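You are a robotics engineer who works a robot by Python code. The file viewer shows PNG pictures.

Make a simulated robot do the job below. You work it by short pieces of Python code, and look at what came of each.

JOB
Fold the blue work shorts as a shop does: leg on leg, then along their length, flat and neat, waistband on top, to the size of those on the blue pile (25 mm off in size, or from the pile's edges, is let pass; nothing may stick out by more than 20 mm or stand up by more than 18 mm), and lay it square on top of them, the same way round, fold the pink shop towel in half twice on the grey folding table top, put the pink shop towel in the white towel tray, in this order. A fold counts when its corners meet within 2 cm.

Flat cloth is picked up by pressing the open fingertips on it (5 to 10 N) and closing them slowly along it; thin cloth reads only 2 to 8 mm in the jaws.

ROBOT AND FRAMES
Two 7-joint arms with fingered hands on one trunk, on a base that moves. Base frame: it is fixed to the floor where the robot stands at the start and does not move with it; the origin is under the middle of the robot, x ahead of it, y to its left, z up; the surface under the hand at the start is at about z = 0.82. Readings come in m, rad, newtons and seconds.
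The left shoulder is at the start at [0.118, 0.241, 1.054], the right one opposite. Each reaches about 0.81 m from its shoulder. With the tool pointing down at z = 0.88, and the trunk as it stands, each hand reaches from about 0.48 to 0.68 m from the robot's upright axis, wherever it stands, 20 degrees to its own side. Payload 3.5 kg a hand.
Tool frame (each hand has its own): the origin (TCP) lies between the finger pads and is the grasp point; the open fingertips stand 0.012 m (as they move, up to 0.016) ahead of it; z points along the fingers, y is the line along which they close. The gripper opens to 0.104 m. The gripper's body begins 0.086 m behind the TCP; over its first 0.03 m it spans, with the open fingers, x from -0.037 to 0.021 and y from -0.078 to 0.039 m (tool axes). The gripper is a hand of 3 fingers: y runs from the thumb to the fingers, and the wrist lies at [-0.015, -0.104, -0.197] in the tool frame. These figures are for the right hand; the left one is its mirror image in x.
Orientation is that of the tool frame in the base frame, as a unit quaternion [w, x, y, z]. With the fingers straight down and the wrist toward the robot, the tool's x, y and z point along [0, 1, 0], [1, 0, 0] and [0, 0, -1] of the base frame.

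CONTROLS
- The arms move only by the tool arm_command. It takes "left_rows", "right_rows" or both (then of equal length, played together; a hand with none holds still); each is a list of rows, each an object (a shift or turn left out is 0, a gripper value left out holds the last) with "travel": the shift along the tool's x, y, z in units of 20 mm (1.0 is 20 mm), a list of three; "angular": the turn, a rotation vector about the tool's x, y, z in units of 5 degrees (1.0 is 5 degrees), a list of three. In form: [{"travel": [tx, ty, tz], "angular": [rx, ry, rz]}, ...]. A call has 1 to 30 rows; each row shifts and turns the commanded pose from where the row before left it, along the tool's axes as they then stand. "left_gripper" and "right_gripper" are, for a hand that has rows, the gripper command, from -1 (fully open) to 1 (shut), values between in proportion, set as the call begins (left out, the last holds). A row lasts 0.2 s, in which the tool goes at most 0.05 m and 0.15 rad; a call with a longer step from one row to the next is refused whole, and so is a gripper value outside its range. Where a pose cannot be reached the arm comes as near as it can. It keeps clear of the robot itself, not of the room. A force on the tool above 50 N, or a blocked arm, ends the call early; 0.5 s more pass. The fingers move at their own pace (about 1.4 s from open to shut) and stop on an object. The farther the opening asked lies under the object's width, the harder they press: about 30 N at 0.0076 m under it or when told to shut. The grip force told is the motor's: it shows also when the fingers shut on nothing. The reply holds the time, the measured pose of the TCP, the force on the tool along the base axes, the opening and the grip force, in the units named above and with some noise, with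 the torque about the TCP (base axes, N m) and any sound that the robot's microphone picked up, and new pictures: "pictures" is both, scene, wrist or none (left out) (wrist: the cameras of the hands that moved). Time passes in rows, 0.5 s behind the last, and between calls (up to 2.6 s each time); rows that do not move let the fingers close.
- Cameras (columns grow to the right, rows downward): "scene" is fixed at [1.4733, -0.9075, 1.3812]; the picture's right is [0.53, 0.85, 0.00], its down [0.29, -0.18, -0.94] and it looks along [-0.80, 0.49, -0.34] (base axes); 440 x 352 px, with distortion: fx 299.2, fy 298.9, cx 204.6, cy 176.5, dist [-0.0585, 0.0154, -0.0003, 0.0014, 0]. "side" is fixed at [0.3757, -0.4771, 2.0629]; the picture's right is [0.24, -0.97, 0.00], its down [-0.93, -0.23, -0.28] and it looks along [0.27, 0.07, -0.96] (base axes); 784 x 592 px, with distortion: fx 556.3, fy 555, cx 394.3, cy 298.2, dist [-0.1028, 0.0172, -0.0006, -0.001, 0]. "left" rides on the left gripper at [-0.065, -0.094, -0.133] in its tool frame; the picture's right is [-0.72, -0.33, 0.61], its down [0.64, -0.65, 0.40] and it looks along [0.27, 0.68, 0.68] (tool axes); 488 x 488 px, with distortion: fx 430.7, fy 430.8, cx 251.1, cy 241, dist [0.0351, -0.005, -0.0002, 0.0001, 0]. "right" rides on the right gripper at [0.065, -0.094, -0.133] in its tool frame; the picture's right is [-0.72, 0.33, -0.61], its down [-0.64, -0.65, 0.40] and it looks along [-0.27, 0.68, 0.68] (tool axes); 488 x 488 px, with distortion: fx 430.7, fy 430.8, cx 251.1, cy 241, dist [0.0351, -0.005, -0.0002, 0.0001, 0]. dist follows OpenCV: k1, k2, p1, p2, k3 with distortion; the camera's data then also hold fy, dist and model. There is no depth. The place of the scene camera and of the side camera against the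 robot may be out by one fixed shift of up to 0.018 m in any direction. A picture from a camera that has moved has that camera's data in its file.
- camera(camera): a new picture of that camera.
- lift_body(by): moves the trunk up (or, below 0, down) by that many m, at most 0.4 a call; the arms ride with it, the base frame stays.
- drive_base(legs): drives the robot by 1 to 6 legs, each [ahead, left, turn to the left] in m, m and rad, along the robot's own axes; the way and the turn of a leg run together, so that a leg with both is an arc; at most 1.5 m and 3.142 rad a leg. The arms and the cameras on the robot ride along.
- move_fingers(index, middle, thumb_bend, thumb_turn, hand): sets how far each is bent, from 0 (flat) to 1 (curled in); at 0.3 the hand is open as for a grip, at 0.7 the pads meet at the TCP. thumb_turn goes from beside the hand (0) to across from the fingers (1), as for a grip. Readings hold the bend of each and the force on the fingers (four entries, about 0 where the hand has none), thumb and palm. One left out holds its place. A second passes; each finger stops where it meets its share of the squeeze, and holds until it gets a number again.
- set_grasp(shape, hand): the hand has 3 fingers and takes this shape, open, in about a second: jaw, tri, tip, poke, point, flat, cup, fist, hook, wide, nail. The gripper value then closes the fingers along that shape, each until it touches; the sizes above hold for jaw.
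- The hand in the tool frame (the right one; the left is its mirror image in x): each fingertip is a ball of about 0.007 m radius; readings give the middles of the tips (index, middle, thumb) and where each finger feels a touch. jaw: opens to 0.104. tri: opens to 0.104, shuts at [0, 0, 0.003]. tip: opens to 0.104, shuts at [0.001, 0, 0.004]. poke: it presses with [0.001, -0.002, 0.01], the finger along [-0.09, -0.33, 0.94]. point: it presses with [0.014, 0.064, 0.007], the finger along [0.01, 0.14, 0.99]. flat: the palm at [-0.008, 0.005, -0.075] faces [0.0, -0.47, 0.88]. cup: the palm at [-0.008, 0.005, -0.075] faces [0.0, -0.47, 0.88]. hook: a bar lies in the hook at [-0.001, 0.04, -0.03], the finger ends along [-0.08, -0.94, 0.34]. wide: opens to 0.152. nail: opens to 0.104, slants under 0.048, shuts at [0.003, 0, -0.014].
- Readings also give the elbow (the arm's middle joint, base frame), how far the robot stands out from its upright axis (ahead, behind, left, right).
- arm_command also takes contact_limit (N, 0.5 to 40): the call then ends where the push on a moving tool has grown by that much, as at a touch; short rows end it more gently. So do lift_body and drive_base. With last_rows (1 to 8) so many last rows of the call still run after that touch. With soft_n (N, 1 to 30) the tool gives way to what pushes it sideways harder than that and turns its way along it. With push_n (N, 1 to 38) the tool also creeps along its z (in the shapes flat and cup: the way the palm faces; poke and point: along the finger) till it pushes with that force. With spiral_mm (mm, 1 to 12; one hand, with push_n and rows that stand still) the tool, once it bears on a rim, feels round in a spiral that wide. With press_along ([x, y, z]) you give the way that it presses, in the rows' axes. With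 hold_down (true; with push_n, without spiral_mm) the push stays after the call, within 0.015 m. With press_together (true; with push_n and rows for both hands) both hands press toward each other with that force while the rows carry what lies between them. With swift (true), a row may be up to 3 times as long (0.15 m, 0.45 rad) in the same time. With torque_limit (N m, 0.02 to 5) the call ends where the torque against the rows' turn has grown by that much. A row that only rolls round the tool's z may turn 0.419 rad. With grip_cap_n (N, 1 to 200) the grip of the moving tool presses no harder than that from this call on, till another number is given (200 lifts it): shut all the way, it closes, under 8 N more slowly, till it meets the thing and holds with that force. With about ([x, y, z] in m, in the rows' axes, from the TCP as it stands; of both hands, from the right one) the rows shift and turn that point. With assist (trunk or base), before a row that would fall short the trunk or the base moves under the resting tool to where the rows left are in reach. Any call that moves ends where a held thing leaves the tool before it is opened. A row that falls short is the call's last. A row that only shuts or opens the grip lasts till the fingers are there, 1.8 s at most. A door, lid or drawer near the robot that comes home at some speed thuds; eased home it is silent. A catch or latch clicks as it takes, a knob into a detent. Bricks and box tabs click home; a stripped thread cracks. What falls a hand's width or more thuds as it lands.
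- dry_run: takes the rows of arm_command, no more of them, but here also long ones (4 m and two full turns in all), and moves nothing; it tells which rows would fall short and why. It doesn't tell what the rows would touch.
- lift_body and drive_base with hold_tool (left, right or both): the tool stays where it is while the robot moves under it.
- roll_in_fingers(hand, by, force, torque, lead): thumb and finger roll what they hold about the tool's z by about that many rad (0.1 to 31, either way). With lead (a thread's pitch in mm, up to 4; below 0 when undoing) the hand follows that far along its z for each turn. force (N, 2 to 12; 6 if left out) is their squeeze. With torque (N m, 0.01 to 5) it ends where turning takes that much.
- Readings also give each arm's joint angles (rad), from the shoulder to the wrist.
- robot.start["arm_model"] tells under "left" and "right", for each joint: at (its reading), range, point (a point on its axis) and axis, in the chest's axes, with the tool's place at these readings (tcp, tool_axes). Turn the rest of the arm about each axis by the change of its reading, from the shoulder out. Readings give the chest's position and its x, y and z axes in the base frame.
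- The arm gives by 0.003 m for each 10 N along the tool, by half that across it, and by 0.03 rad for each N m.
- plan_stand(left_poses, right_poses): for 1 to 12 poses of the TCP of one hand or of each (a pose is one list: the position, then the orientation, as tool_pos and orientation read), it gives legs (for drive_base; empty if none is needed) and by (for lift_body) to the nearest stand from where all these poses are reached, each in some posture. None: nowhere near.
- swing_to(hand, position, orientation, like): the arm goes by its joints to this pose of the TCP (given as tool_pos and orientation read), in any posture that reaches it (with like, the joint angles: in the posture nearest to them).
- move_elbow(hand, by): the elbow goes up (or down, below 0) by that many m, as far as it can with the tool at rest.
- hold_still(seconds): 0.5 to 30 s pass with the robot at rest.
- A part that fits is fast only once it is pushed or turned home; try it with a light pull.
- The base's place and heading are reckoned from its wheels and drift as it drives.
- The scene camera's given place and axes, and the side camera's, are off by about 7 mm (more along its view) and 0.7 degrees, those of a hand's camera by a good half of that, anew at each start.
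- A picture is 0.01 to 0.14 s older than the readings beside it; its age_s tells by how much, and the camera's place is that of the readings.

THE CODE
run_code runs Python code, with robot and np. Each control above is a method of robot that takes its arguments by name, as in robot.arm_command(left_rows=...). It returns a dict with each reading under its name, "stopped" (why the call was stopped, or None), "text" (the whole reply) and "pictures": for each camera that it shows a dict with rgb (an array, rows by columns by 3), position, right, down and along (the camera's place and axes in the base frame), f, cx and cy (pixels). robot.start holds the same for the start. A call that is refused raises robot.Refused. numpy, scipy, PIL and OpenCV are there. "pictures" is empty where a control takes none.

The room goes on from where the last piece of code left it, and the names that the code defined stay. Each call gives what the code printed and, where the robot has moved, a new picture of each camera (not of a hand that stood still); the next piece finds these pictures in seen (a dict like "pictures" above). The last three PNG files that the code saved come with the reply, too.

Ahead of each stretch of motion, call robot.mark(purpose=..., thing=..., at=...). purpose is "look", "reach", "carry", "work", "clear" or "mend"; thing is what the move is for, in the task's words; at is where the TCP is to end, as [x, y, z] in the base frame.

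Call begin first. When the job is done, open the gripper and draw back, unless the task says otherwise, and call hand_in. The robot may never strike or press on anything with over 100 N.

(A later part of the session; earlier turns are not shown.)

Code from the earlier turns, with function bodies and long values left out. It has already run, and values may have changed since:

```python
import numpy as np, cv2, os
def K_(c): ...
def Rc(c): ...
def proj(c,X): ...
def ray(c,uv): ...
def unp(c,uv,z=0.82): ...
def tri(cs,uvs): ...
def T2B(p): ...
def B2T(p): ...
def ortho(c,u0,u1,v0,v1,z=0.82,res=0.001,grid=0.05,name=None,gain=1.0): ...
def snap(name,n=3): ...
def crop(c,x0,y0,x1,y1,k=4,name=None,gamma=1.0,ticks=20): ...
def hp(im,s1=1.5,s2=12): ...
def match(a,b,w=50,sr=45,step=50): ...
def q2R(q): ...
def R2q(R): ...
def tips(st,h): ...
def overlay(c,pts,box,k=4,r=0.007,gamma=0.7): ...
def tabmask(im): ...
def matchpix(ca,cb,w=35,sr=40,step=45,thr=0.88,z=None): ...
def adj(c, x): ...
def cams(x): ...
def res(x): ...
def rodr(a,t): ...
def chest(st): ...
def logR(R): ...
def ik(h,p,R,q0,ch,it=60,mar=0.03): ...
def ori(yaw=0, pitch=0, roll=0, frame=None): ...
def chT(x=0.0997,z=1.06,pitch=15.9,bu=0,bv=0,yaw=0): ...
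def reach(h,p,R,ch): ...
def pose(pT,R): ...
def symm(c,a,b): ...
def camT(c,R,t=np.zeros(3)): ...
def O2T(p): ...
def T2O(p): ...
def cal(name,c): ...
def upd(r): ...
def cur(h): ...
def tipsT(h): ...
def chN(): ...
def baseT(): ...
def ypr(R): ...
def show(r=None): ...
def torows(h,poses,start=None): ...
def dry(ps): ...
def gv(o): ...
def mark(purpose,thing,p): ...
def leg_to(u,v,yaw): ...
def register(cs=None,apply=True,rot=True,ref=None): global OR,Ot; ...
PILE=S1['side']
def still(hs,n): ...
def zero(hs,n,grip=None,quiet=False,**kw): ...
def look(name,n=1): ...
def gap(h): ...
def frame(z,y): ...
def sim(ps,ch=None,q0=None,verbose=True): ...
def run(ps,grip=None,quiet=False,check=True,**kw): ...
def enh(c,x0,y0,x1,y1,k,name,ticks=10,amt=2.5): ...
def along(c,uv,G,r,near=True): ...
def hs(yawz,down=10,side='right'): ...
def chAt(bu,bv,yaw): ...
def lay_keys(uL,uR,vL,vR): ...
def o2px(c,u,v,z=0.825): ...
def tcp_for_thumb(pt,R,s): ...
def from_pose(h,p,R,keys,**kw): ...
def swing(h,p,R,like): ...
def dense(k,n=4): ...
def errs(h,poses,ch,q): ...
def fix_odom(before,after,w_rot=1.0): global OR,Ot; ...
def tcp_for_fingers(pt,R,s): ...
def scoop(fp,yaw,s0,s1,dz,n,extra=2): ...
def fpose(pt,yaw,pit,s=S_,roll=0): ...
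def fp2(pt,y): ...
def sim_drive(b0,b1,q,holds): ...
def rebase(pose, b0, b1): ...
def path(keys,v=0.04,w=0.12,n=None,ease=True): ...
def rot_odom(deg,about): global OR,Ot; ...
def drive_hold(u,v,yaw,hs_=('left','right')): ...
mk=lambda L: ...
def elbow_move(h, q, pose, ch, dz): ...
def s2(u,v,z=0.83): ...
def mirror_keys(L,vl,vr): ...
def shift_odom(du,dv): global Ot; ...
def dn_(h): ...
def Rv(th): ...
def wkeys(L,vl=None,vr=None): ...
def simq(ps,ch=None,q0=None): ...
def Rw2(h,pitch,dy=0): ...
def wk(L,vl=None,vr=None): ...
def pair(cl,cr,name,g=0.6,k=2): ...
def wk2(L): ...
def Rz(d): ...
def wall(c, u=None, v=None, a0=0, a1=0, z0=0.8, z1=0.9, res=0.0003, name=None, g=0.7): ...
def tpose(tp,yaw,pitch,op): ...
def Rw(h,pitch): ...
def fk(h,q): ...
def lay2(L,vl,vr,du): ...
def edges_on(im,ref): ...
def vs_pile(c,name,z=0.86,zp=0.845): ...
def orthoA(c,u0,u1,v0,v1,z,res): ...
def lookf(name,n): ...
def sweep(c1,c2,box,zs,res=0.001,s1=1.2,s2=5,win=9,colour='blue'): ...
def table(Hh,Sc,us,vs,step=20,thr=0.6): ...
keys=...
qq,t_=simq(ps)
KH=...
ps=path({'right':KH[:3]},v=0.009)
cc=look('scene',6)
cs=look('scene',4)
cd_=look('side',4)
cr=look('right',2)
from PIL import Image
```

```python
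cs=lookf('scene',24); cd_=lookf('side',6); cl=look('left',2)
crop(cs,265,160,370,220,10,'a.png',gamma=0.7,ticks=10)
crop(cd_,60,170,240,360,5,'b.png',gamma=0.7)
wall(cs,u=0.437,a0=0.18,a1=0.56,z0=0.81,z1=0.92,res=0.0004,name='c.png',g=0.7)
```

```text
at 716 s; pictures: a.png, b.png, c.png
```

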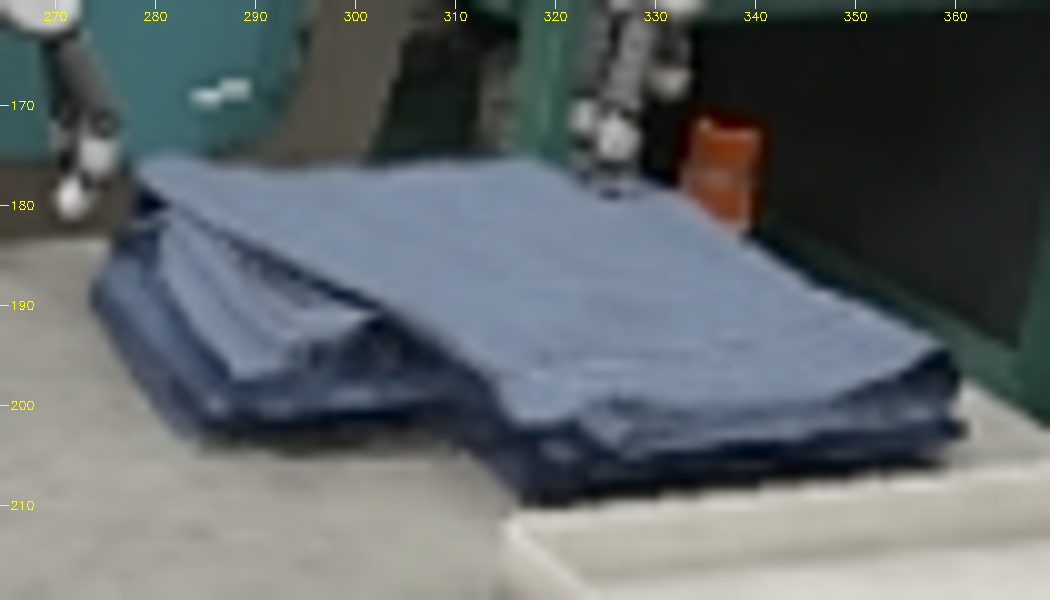

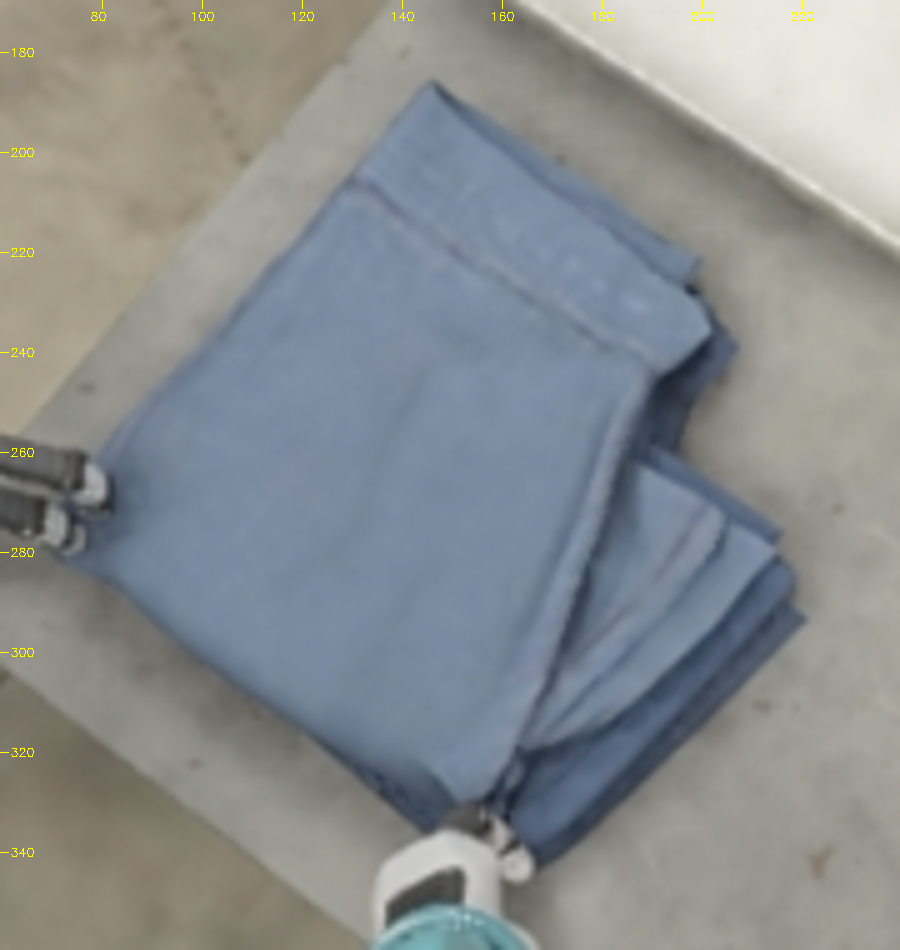

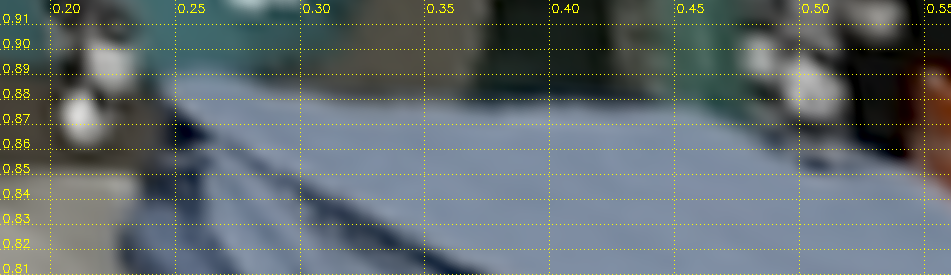

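```python
cr=lookf('right',6)
enh(cr,220,20,420,260,4,'a.png',ticks=20,amt=1.5)
enh(cd_,120,290,190,350,12,'b.png',amt=1.8)
print(tri([cr,cd_],[(347,130),(146.5,324)]))
print(tri([cr,cd_,cs],[(347,130),(146.5,324),(282,175)]))
print(tipsT('right'),tipsT('left'))
```

```text
(array([0.442 , 0.2667, 0.8935]), [0.0039, 0.0039])
(array([0.4412, 0.2648, 0.894 ]), [0.0049, 0.0032, 0.0025])
[[0.4148 0.2249 0.8678]
 [0.4294 0.2155 0.8673]
 [0.3625 0.12   0.8894]] [[0.4304 0.4977 0.8647]
 [0.4494 0.4998 0.8642]
 [0.366  0.583  0.8853]]
at 716 s; pictures: a.png, b.png
```

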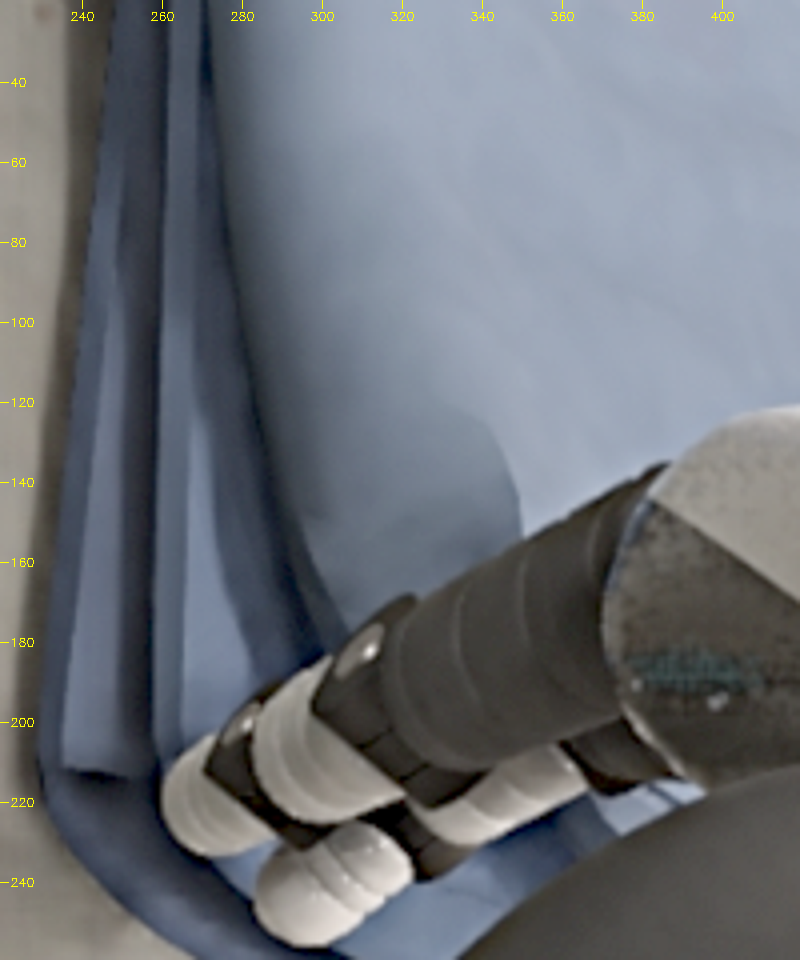

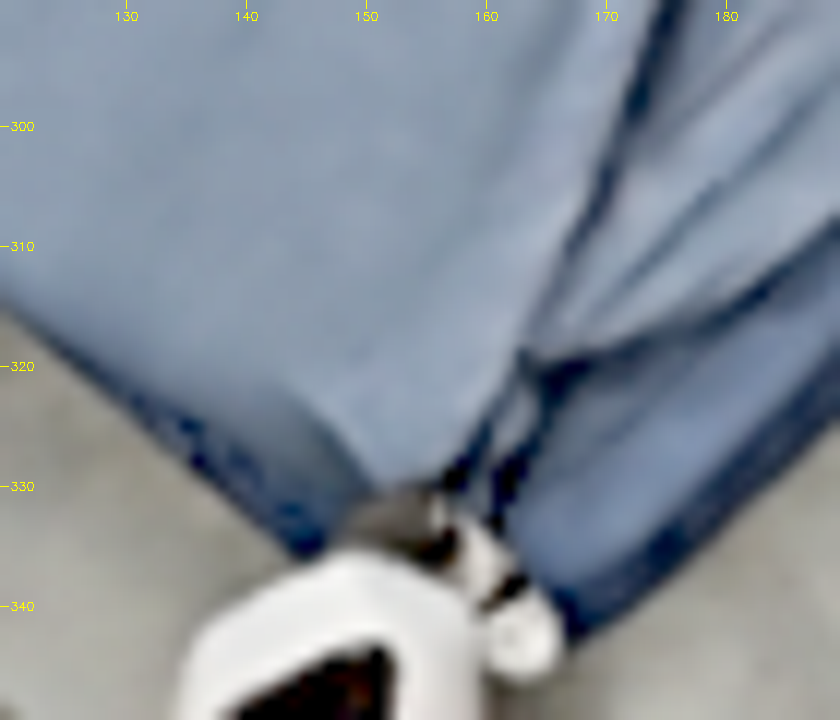

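```python
vs_pile(cd_,'a.png',z=0.868,zp=0.85)
ortho(PILE,0.36,0.79,0.14,0.60,z=0.85,res=0.0005,grid=0.05,name='b.png',gain=1.6)
ortho(cd_,0.36,0.79,0.14,0.60,z=0.868,res=0.0005,grid=0.05,name='c.png',gain=1.6)
```

```text
at 716 s; pictures: a.png, b.png, c.png
```

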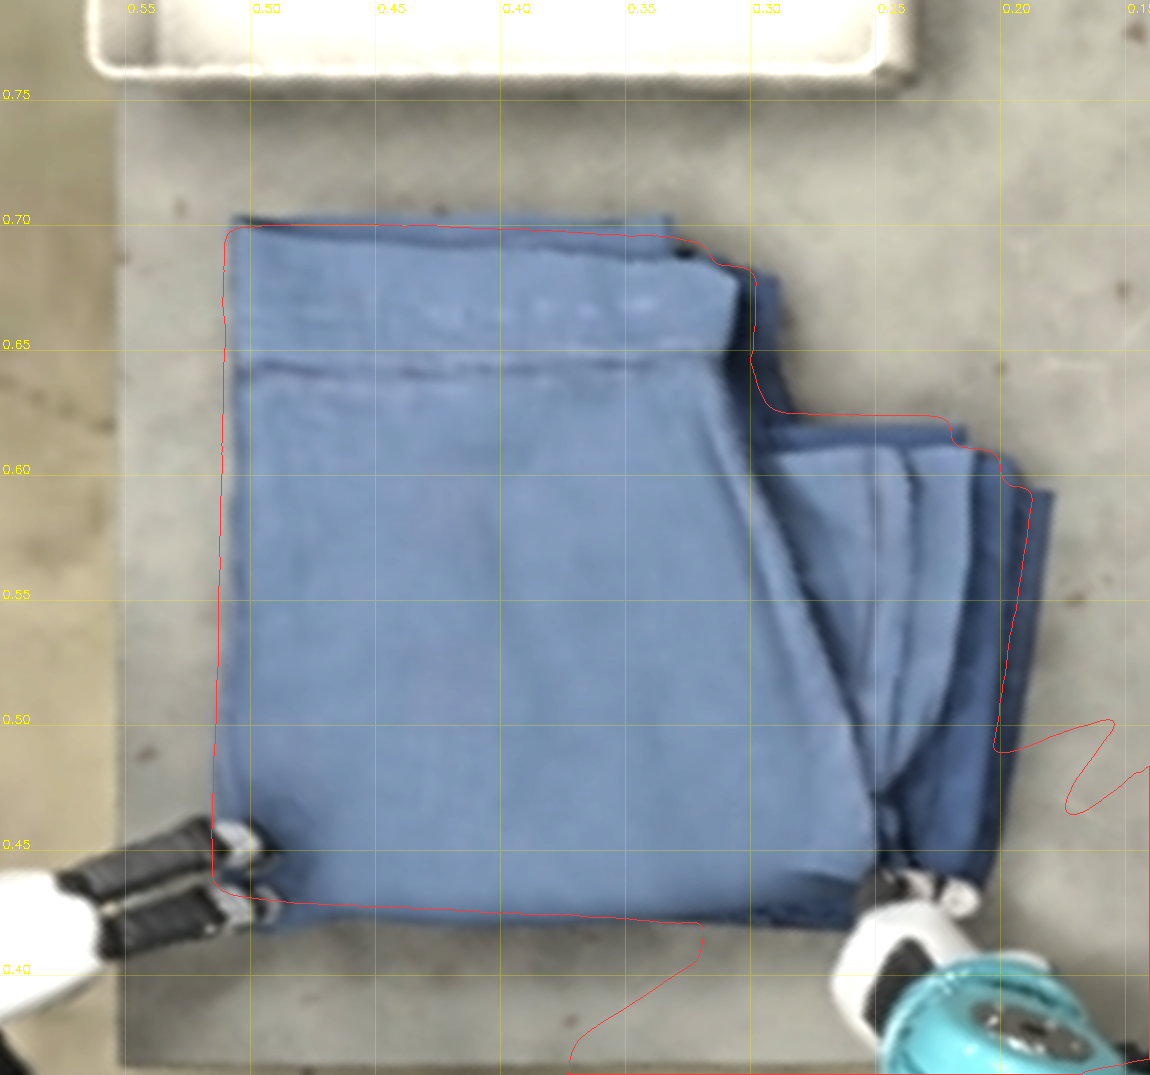

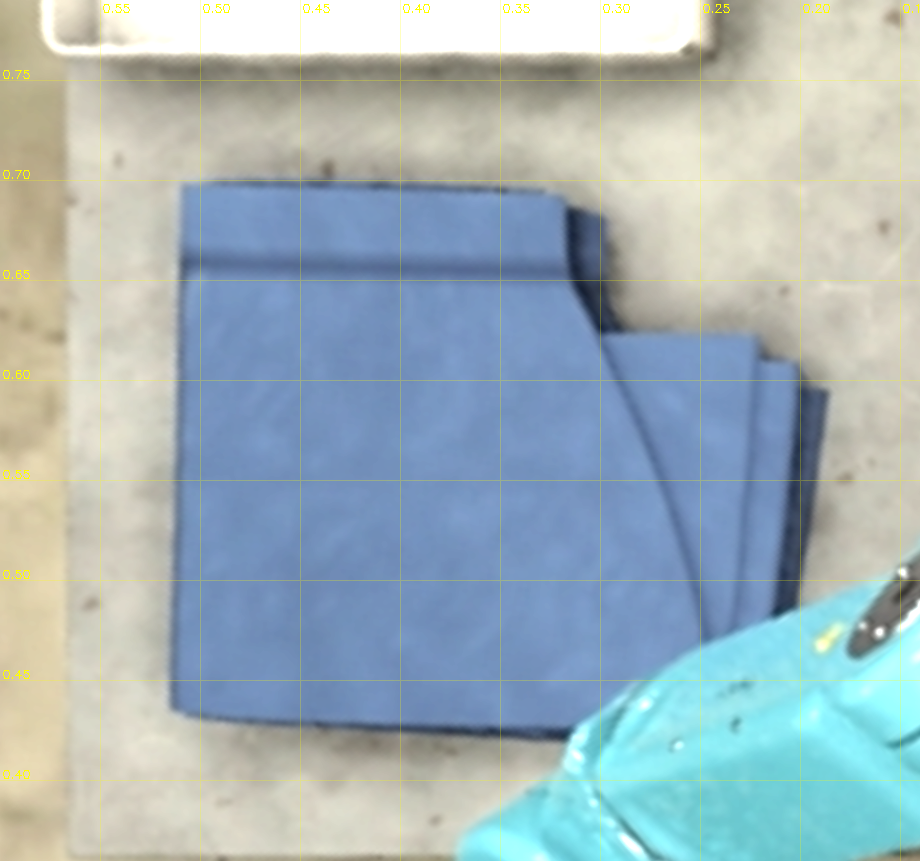

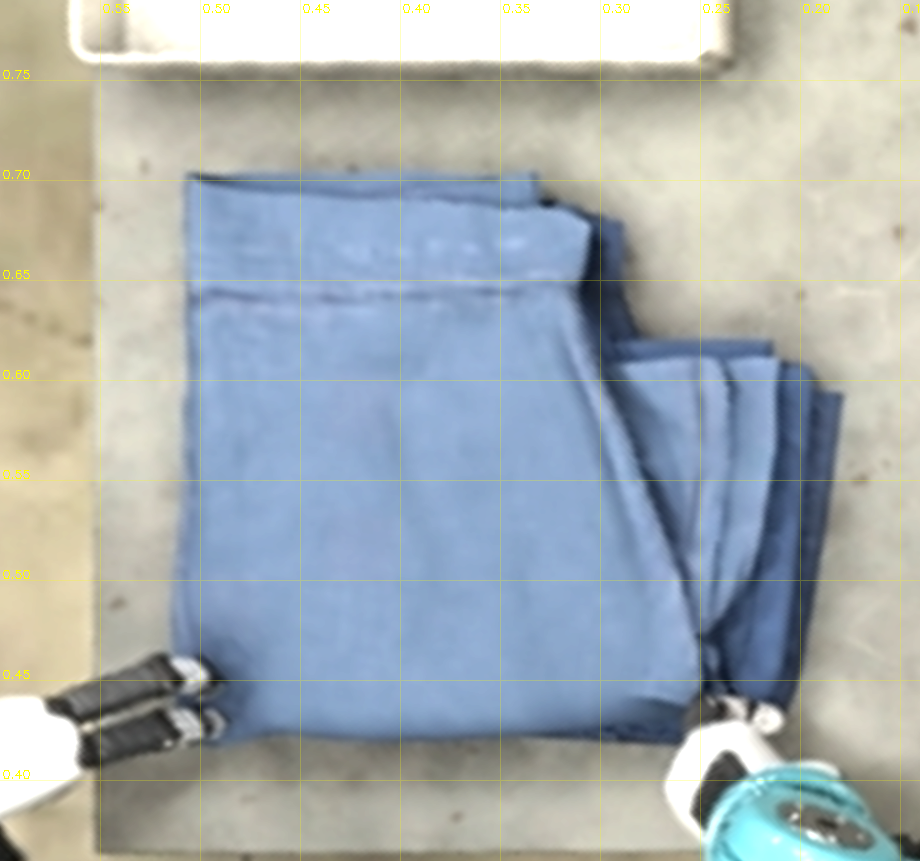

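```python
K=[fpose((0.425,0.222,0.885),60,-10),fpose((0.44,0.235,0.915),60,-10)]
mark('reach','blue work shorts',K[-1][0])
r=run(path({'right':K},v=0.02))
cr=lookf('right',6); cd_=lookf('side',6)
enh(cr,180,60,420,330,4,'a.png',ticks=20,amt=1.5)
enh(cd_,120,290,190,350,12,'b.png',amt=1.8)
```

```text
left [0.404  0.5377 0.8782] [-50.   -9.2  -0.2] F [-1.6  0.9  5.7] open 0.1007 grip 0.0 ff [0.0, 0.0, 0.0, 0.1, 0.0, 0.2] elb [0.29 0.86 1.  ]
right [0.4103 0.1843 0.9294] [59.8 -9.9  0.3] F [-0.4 -0.3 -1.2] open 0.1039 grip 0.1 ff [0.0, 0.0, 0.0, 0.1, 0.0, 0.0] elb [ 0.27 -0.09  1.01]
t 717.8 base [-0.018  0.393  0.175] chest [0.0789 0.3933 1.059 ]
at 718 s; pictures: scene, right, side, a.png, b.png
```

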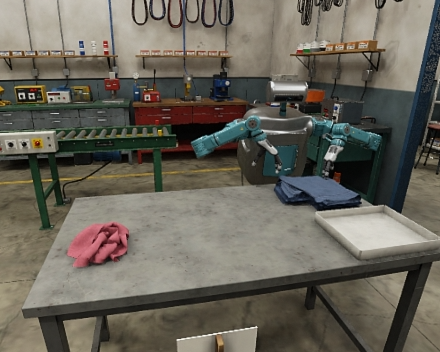

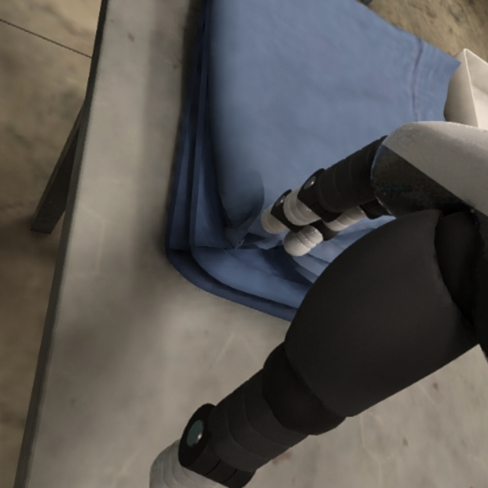

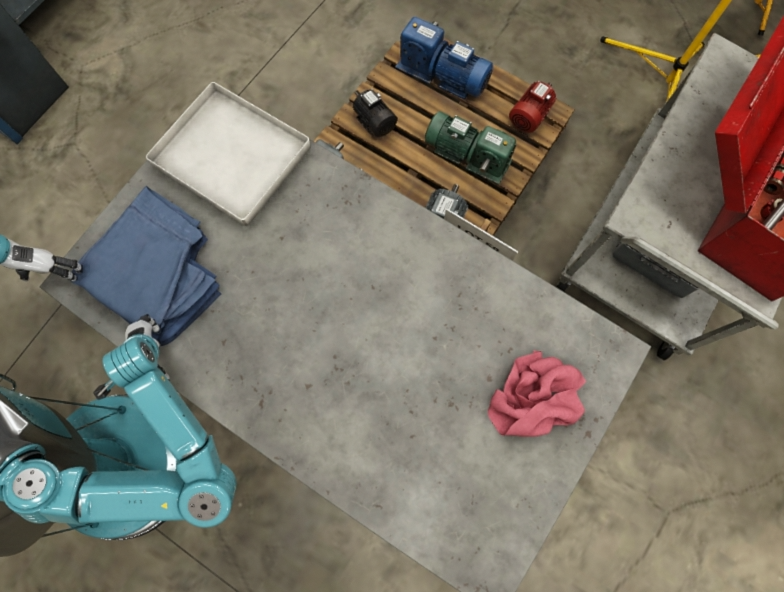

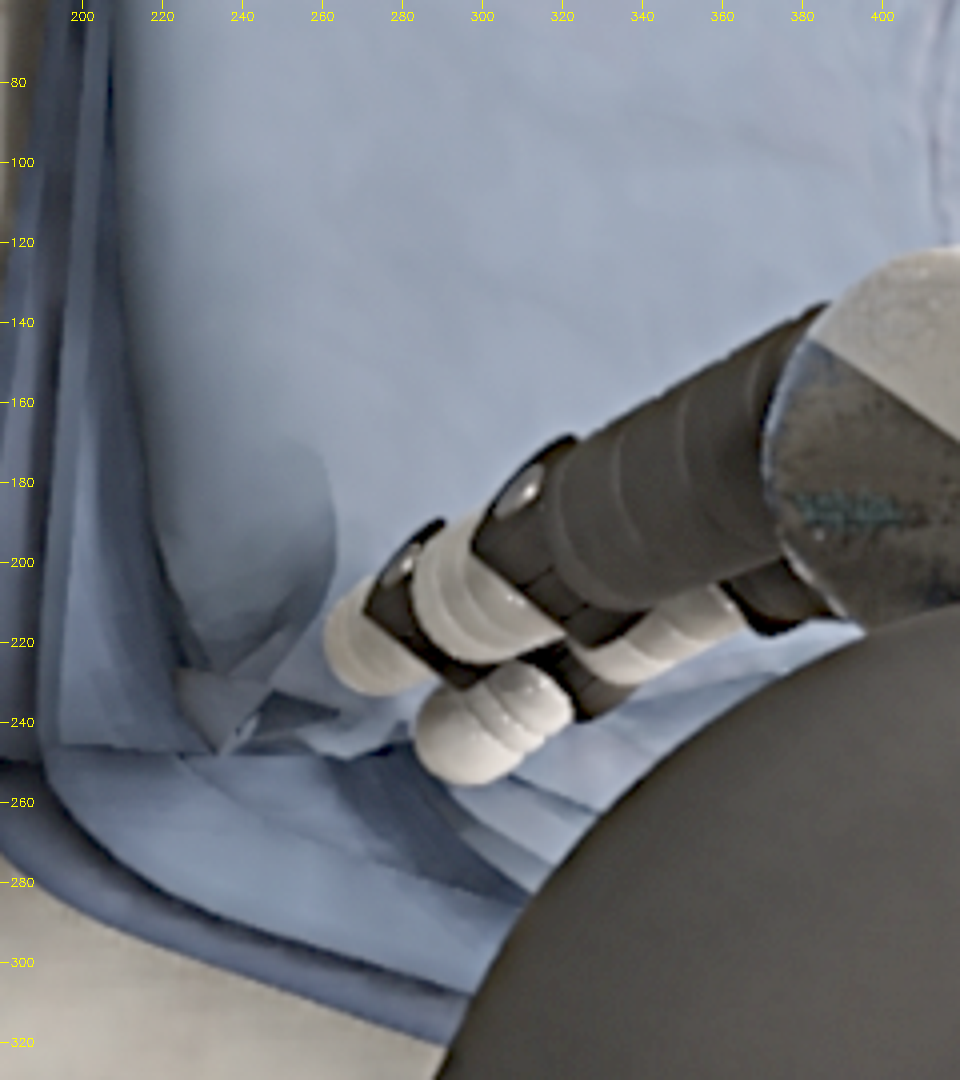

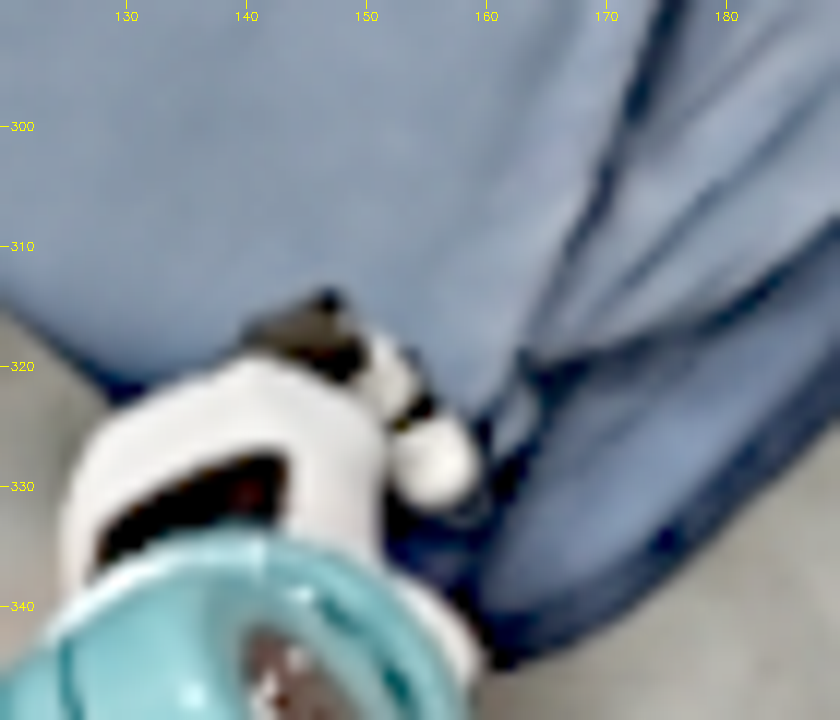

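```python
K=[fpose((0.443,0.265,0.915),60,-10),fpose((0.443,0.281,0.900),60,-10),fpose((0.443,0.281,0.880),60,-10)]
mark('work','blue work shorts',K[-1][0])
r=run(path({'right':K},v=0.018))
r=zero(['right'],8,push_n=6,press_along=dn_('right'),hold_down=True)
print(tipsT('right'))
cr=lookf('right',4); cs=lookf('scene',16)
enh(cr,180,60,420,330,4,'a.png',ticks=20,amt=1.5)
crop(cs,265,160,370,220,10,'b.png',gamma=0.7,ticks=10)
```

```text
left [0.404  0.5377 0.8785] [-50.   -9.2  -0.2] F [-1.7 -0.1  6.9] open 0.1005 grip 0.2 ff [0.0, 0.0, 0.0, 0.1, 0.0, 0.0] elb [0.3  0.86 1.01]
right [0.4138 0.2318 0.8946] [ 59.6 -10.2  -0.4] F [-0.5 -0.1  0.4] open 0.1038 grip 0.1 ff [0.1, 0.0, 0.1, 0.0, 0.0, 0.0] elb [ 0.29 -0.07  0.99]
t 719.5 base [-0.018  0.393  0.175] chest [0.0788 0.3932 1.0591]
left [0.4053 0.538  0.8782] [-50.1  -9.2  -0.2] F [-1.3  0.7  5.7] open 0.1006 grip 0.0 ff [0.1, 0.0, 0.1, 0.0, 0.0, 0.0] elb [0.3  0.86 1.  ]
right [0.4144 0.2307 0.8828] [ 59.8 -10.   -0.4] F [0.2 0.8 2.3] open 0.101 grip 0.0 ff [0.0, 0.0, 0.0, 0.0, 0.1, 0.1] elb [ 0.29 -0.07  0.98]
t 721.4 base [-0.018  0.393  0.175] chest [0.0788 0.3934 1.0591]
[[0.438  0.2825 0.8701]
 [0.4524 0.2742 0.8693]
 [0.3846 0.1794 0.8913]]
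at 721 s; pictures: scene, right, side, a.png, b.png
```

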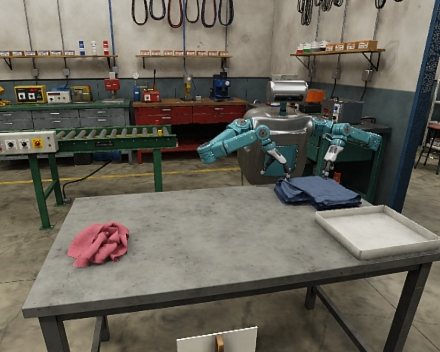

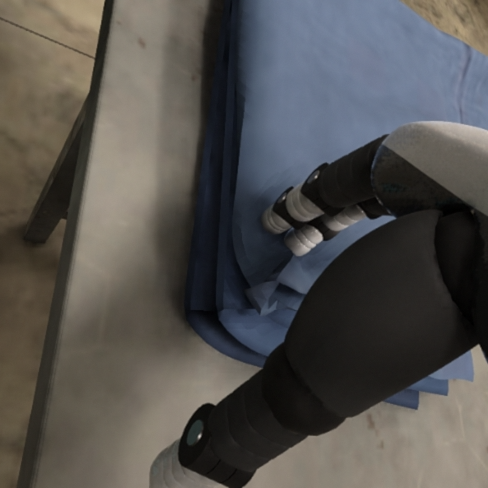

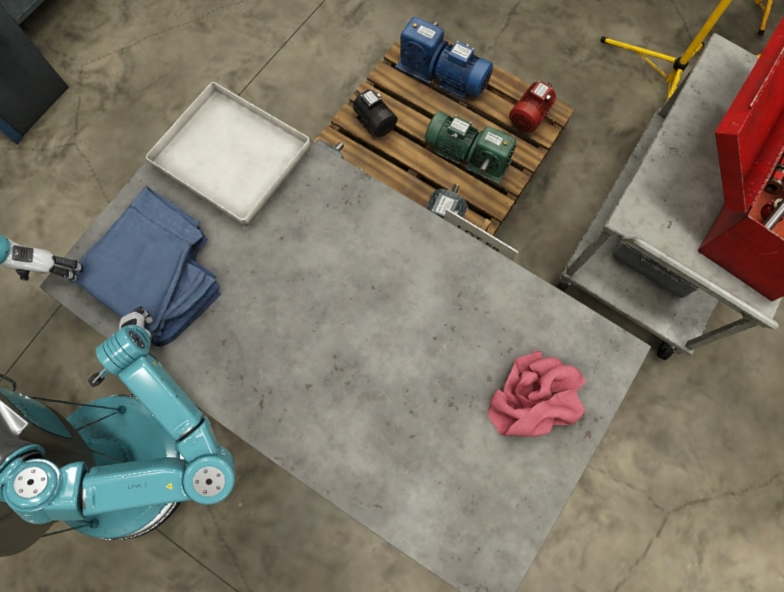

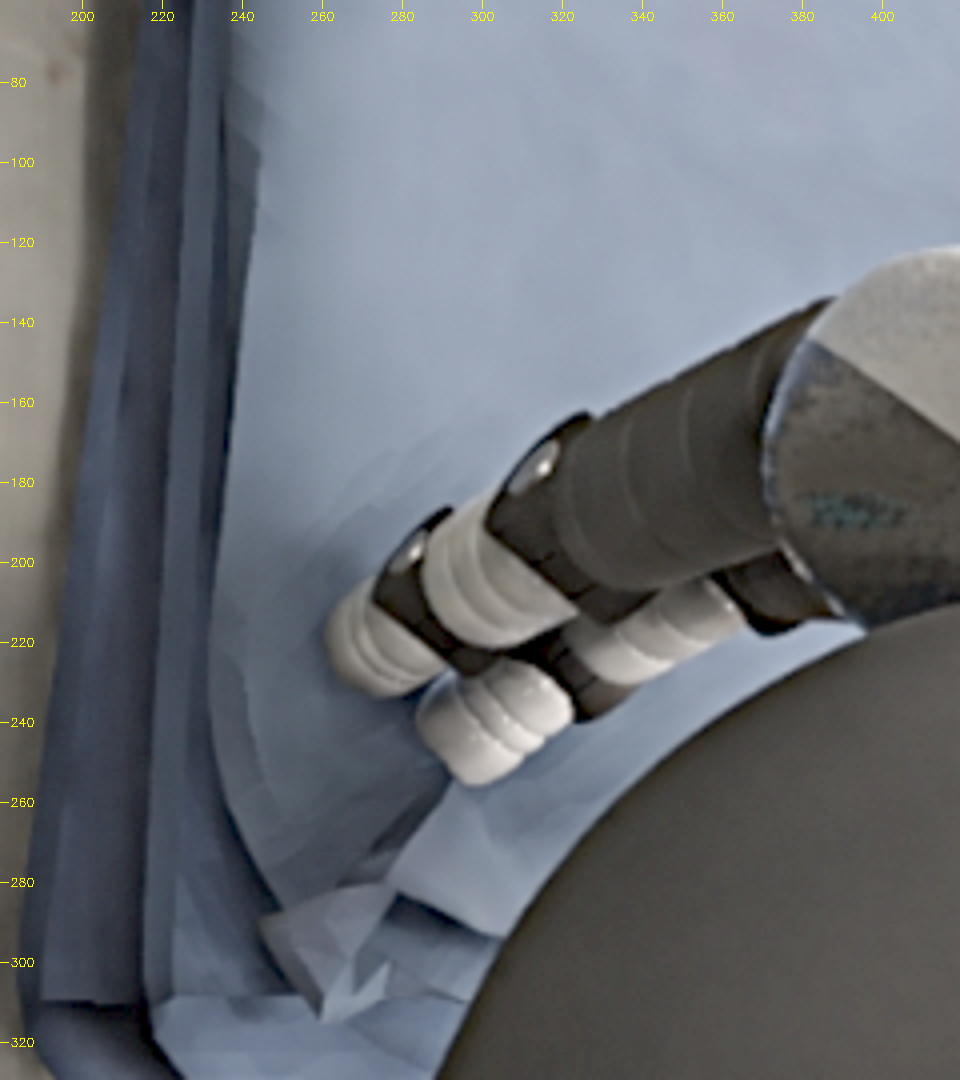

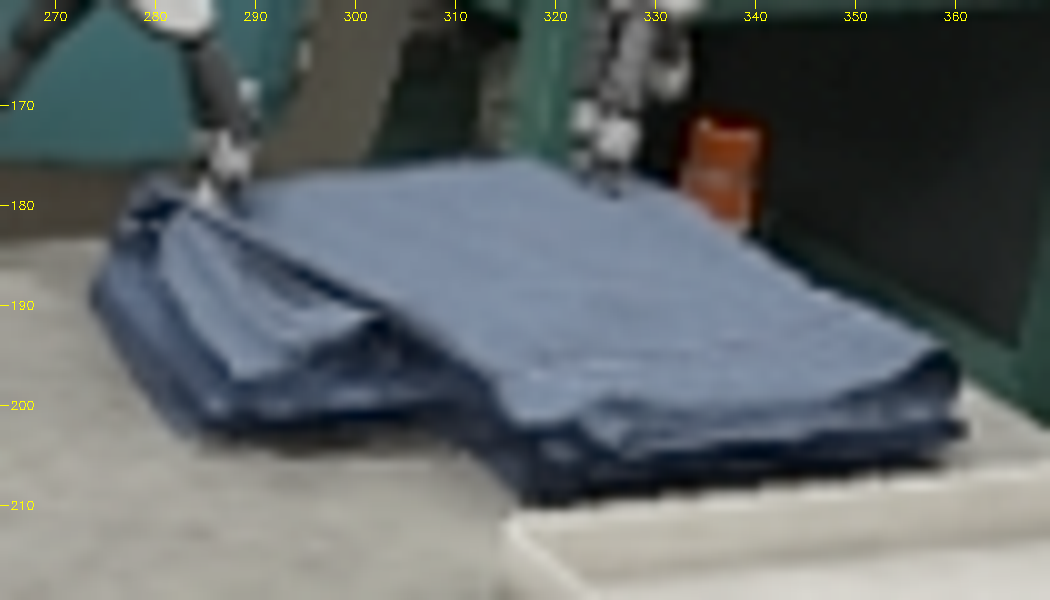

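```python
p,R=cur('right')
K=[(p+np.array([-0.002,-0.020,0]),R)]
mark('work','blue work shorts',K[-1][0])
r=run(path({'right':K},n=8,ease=False),push_n=4,press_along=dn_('right'),hold_down=True)
print(tipsT('right'))
cr=lookf('right',4); cs=lookf('scene',16); cd_=lookf('side',4)
enh(cr,180,60,420,330,4,'a.png',ticks=20,amt=1.5)
crop(cs,265,160,370,220,10,'b.png',gamma=0.7,ticks=10)
vs_pile(cd_,'c.png',z=0.868,zp=0.85)
```

```text
left [0.4054 0.5378 0.8782] [-50.   -9.2  -0.2] F [-1.4  0.3  6.7] open 0.1003 grip 0.1 ff [0.0, 0.1, 0.0, 0.0, 0.0, 0.1] elb [0.3  0.86 1.  ]
right [0.4125 0.2096 0.8818] [59.7 -9.8 -0.5] F [0.4 2.6 3.2] open 0.1009 grip 0.1 ff [0.0, 0.0, 0.0, 0.0, 0.0, 0.0] elb [ 0.27 -0.09  0.98]
t 723.5 base [-0.018  0.393  0.175] chest [0.0789 0.3935 1.0591]
[[0.4304 0.2518 0.8683]
 [0.4507 0.253  0.8684]
 [0.3826 0.1583 0.8901]]
at 724 s; pictures: scene, right, side, a.png, b.png, c.png
```

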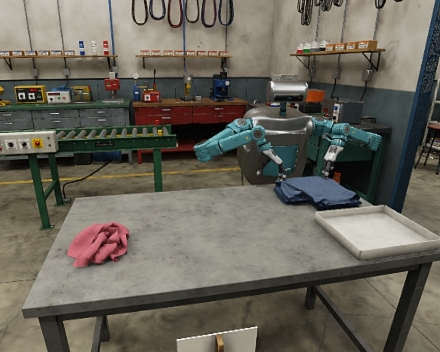

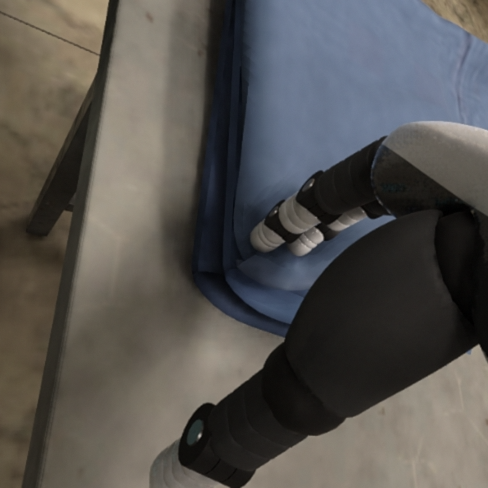

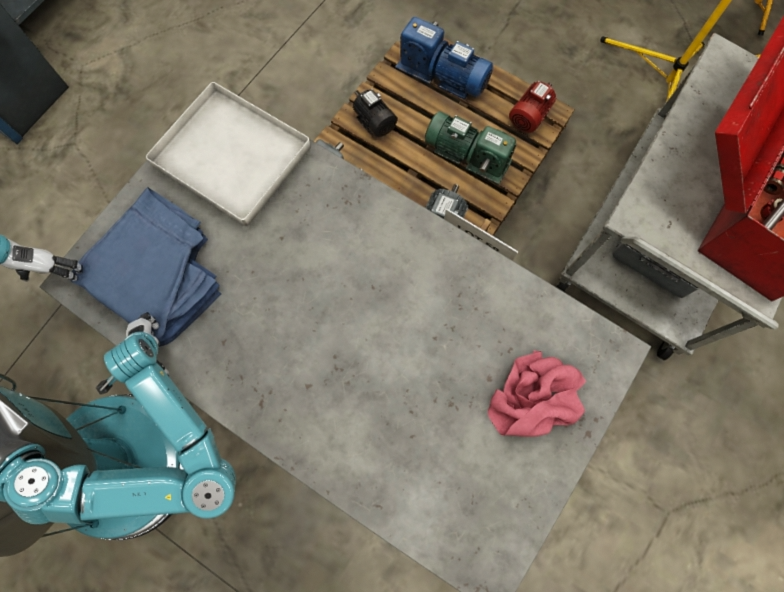

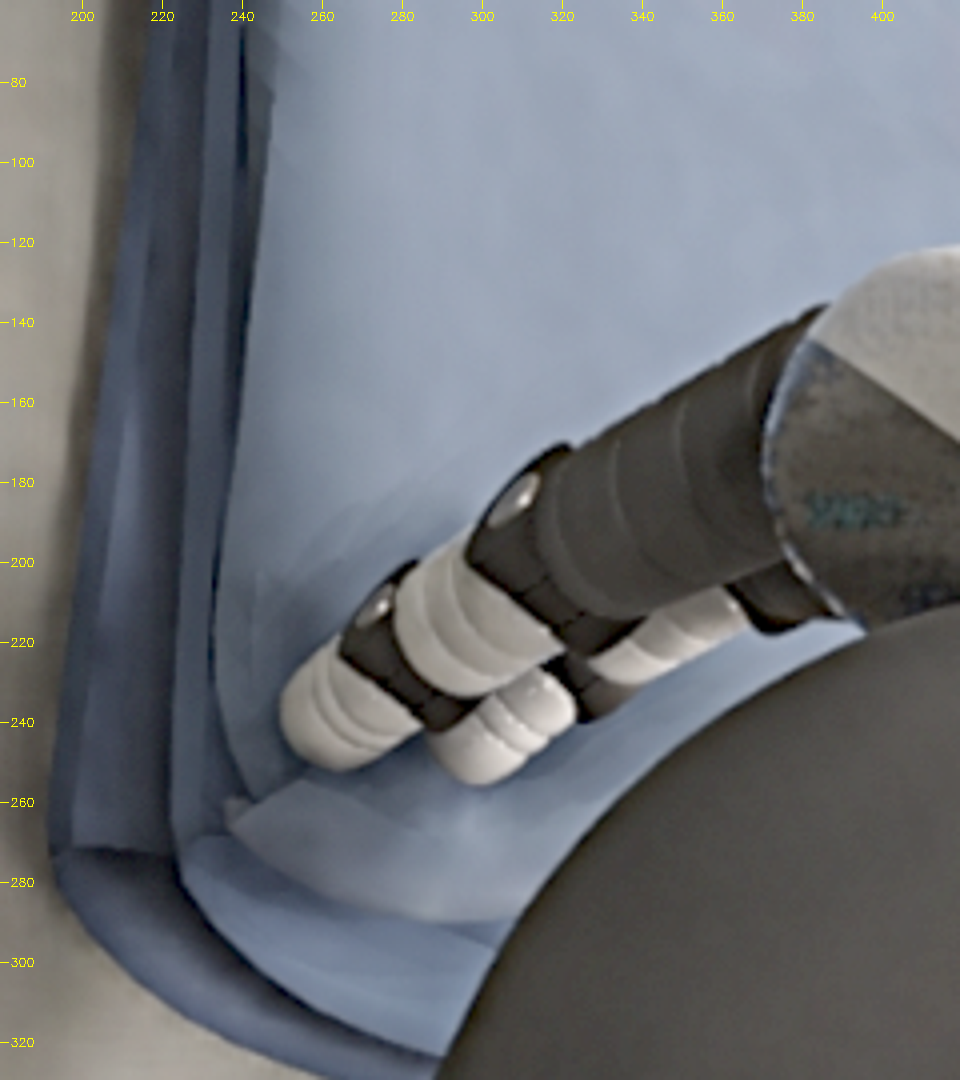

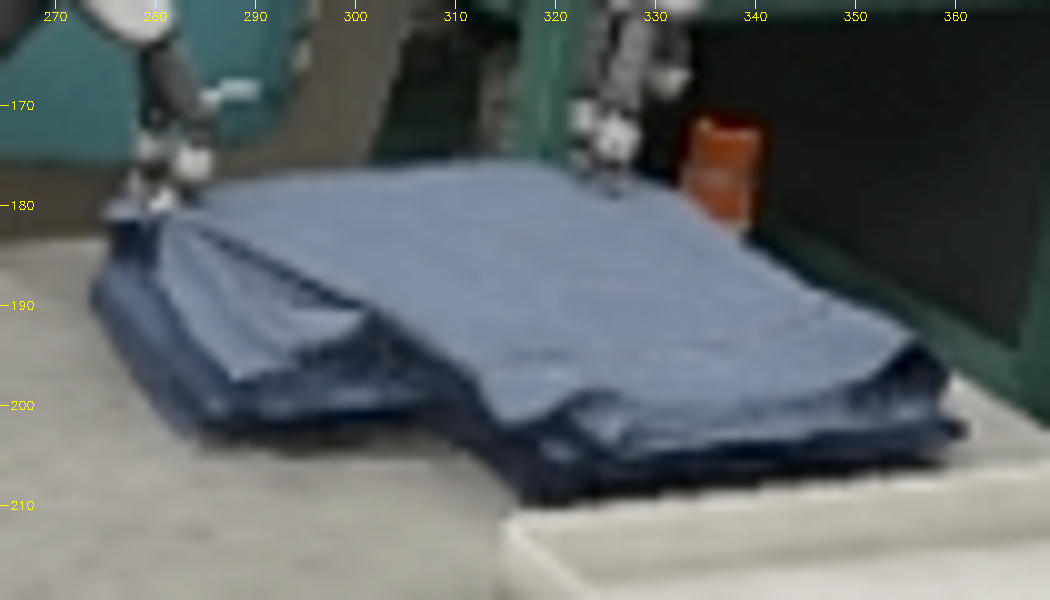

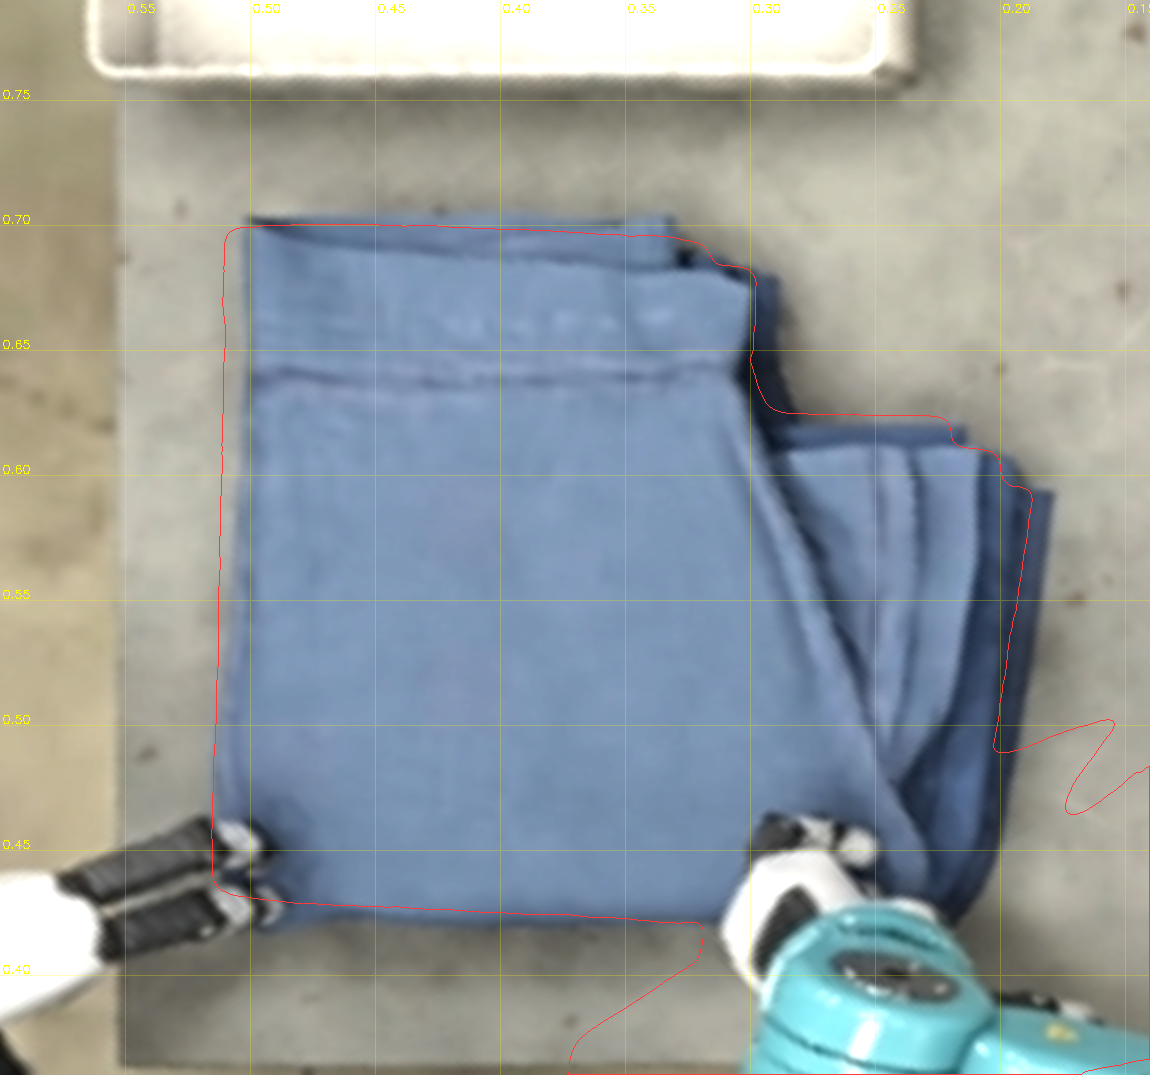

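```python
pl,Rl=cur('left'); pr,Rr=cur('right')
KL=[(pl+np.array([0,0,0.025]),Rl),(pl+np.array([-0.005,0.015,0.06]),Rl)]
KR=[(pr+np.array([0,0,0.025]),Rr),(pr+np.array([-0.01,-0.04,0.06]),Rr)]
mark('clear','blue work shorts',KR[-1][0])
r=run(path({'left':KL,'right':KR},v=0.014))
cr=lookf('right',4); cl=lookf('left',4); cs=lookf('scene',24); cd_=lookf('side',6)
pair(cl,cr,'a.png')
crop(cs,265,160,370,220,10,'b.png',gamma=0.7,ticks=10)
vs_pile(cd_,'c.png',z=0.868,zp=0.85)
```

```text
left [0.3997 0.5523 0.9352] [-49.9 -10.2  -0.2] F [ 1.  -0.1 -0.6] open 0.1026 grip 0.2 ff [0.0, 0.0, 0.1, 0.0, 0.0, 0.1] elb [0.3  0.86 1.03]
right [0.4015 0.1709 0.9408] [ 59.6 -10.2  -0.5] F [-0.4 -0.1  0. ] open 0.1024 grip 0.0 ff [0.0, 0.0, 0.0, 0.1, 0.0, 0.0] elb [ 0.25 -0.1   1.01]
t 725.6 base [-0.018  0.393  0.175] chest [0.0795 0.3933 1.059 ]
at 726 s; pictures: scene, right, left, side, a.png, b.png, c.png
```

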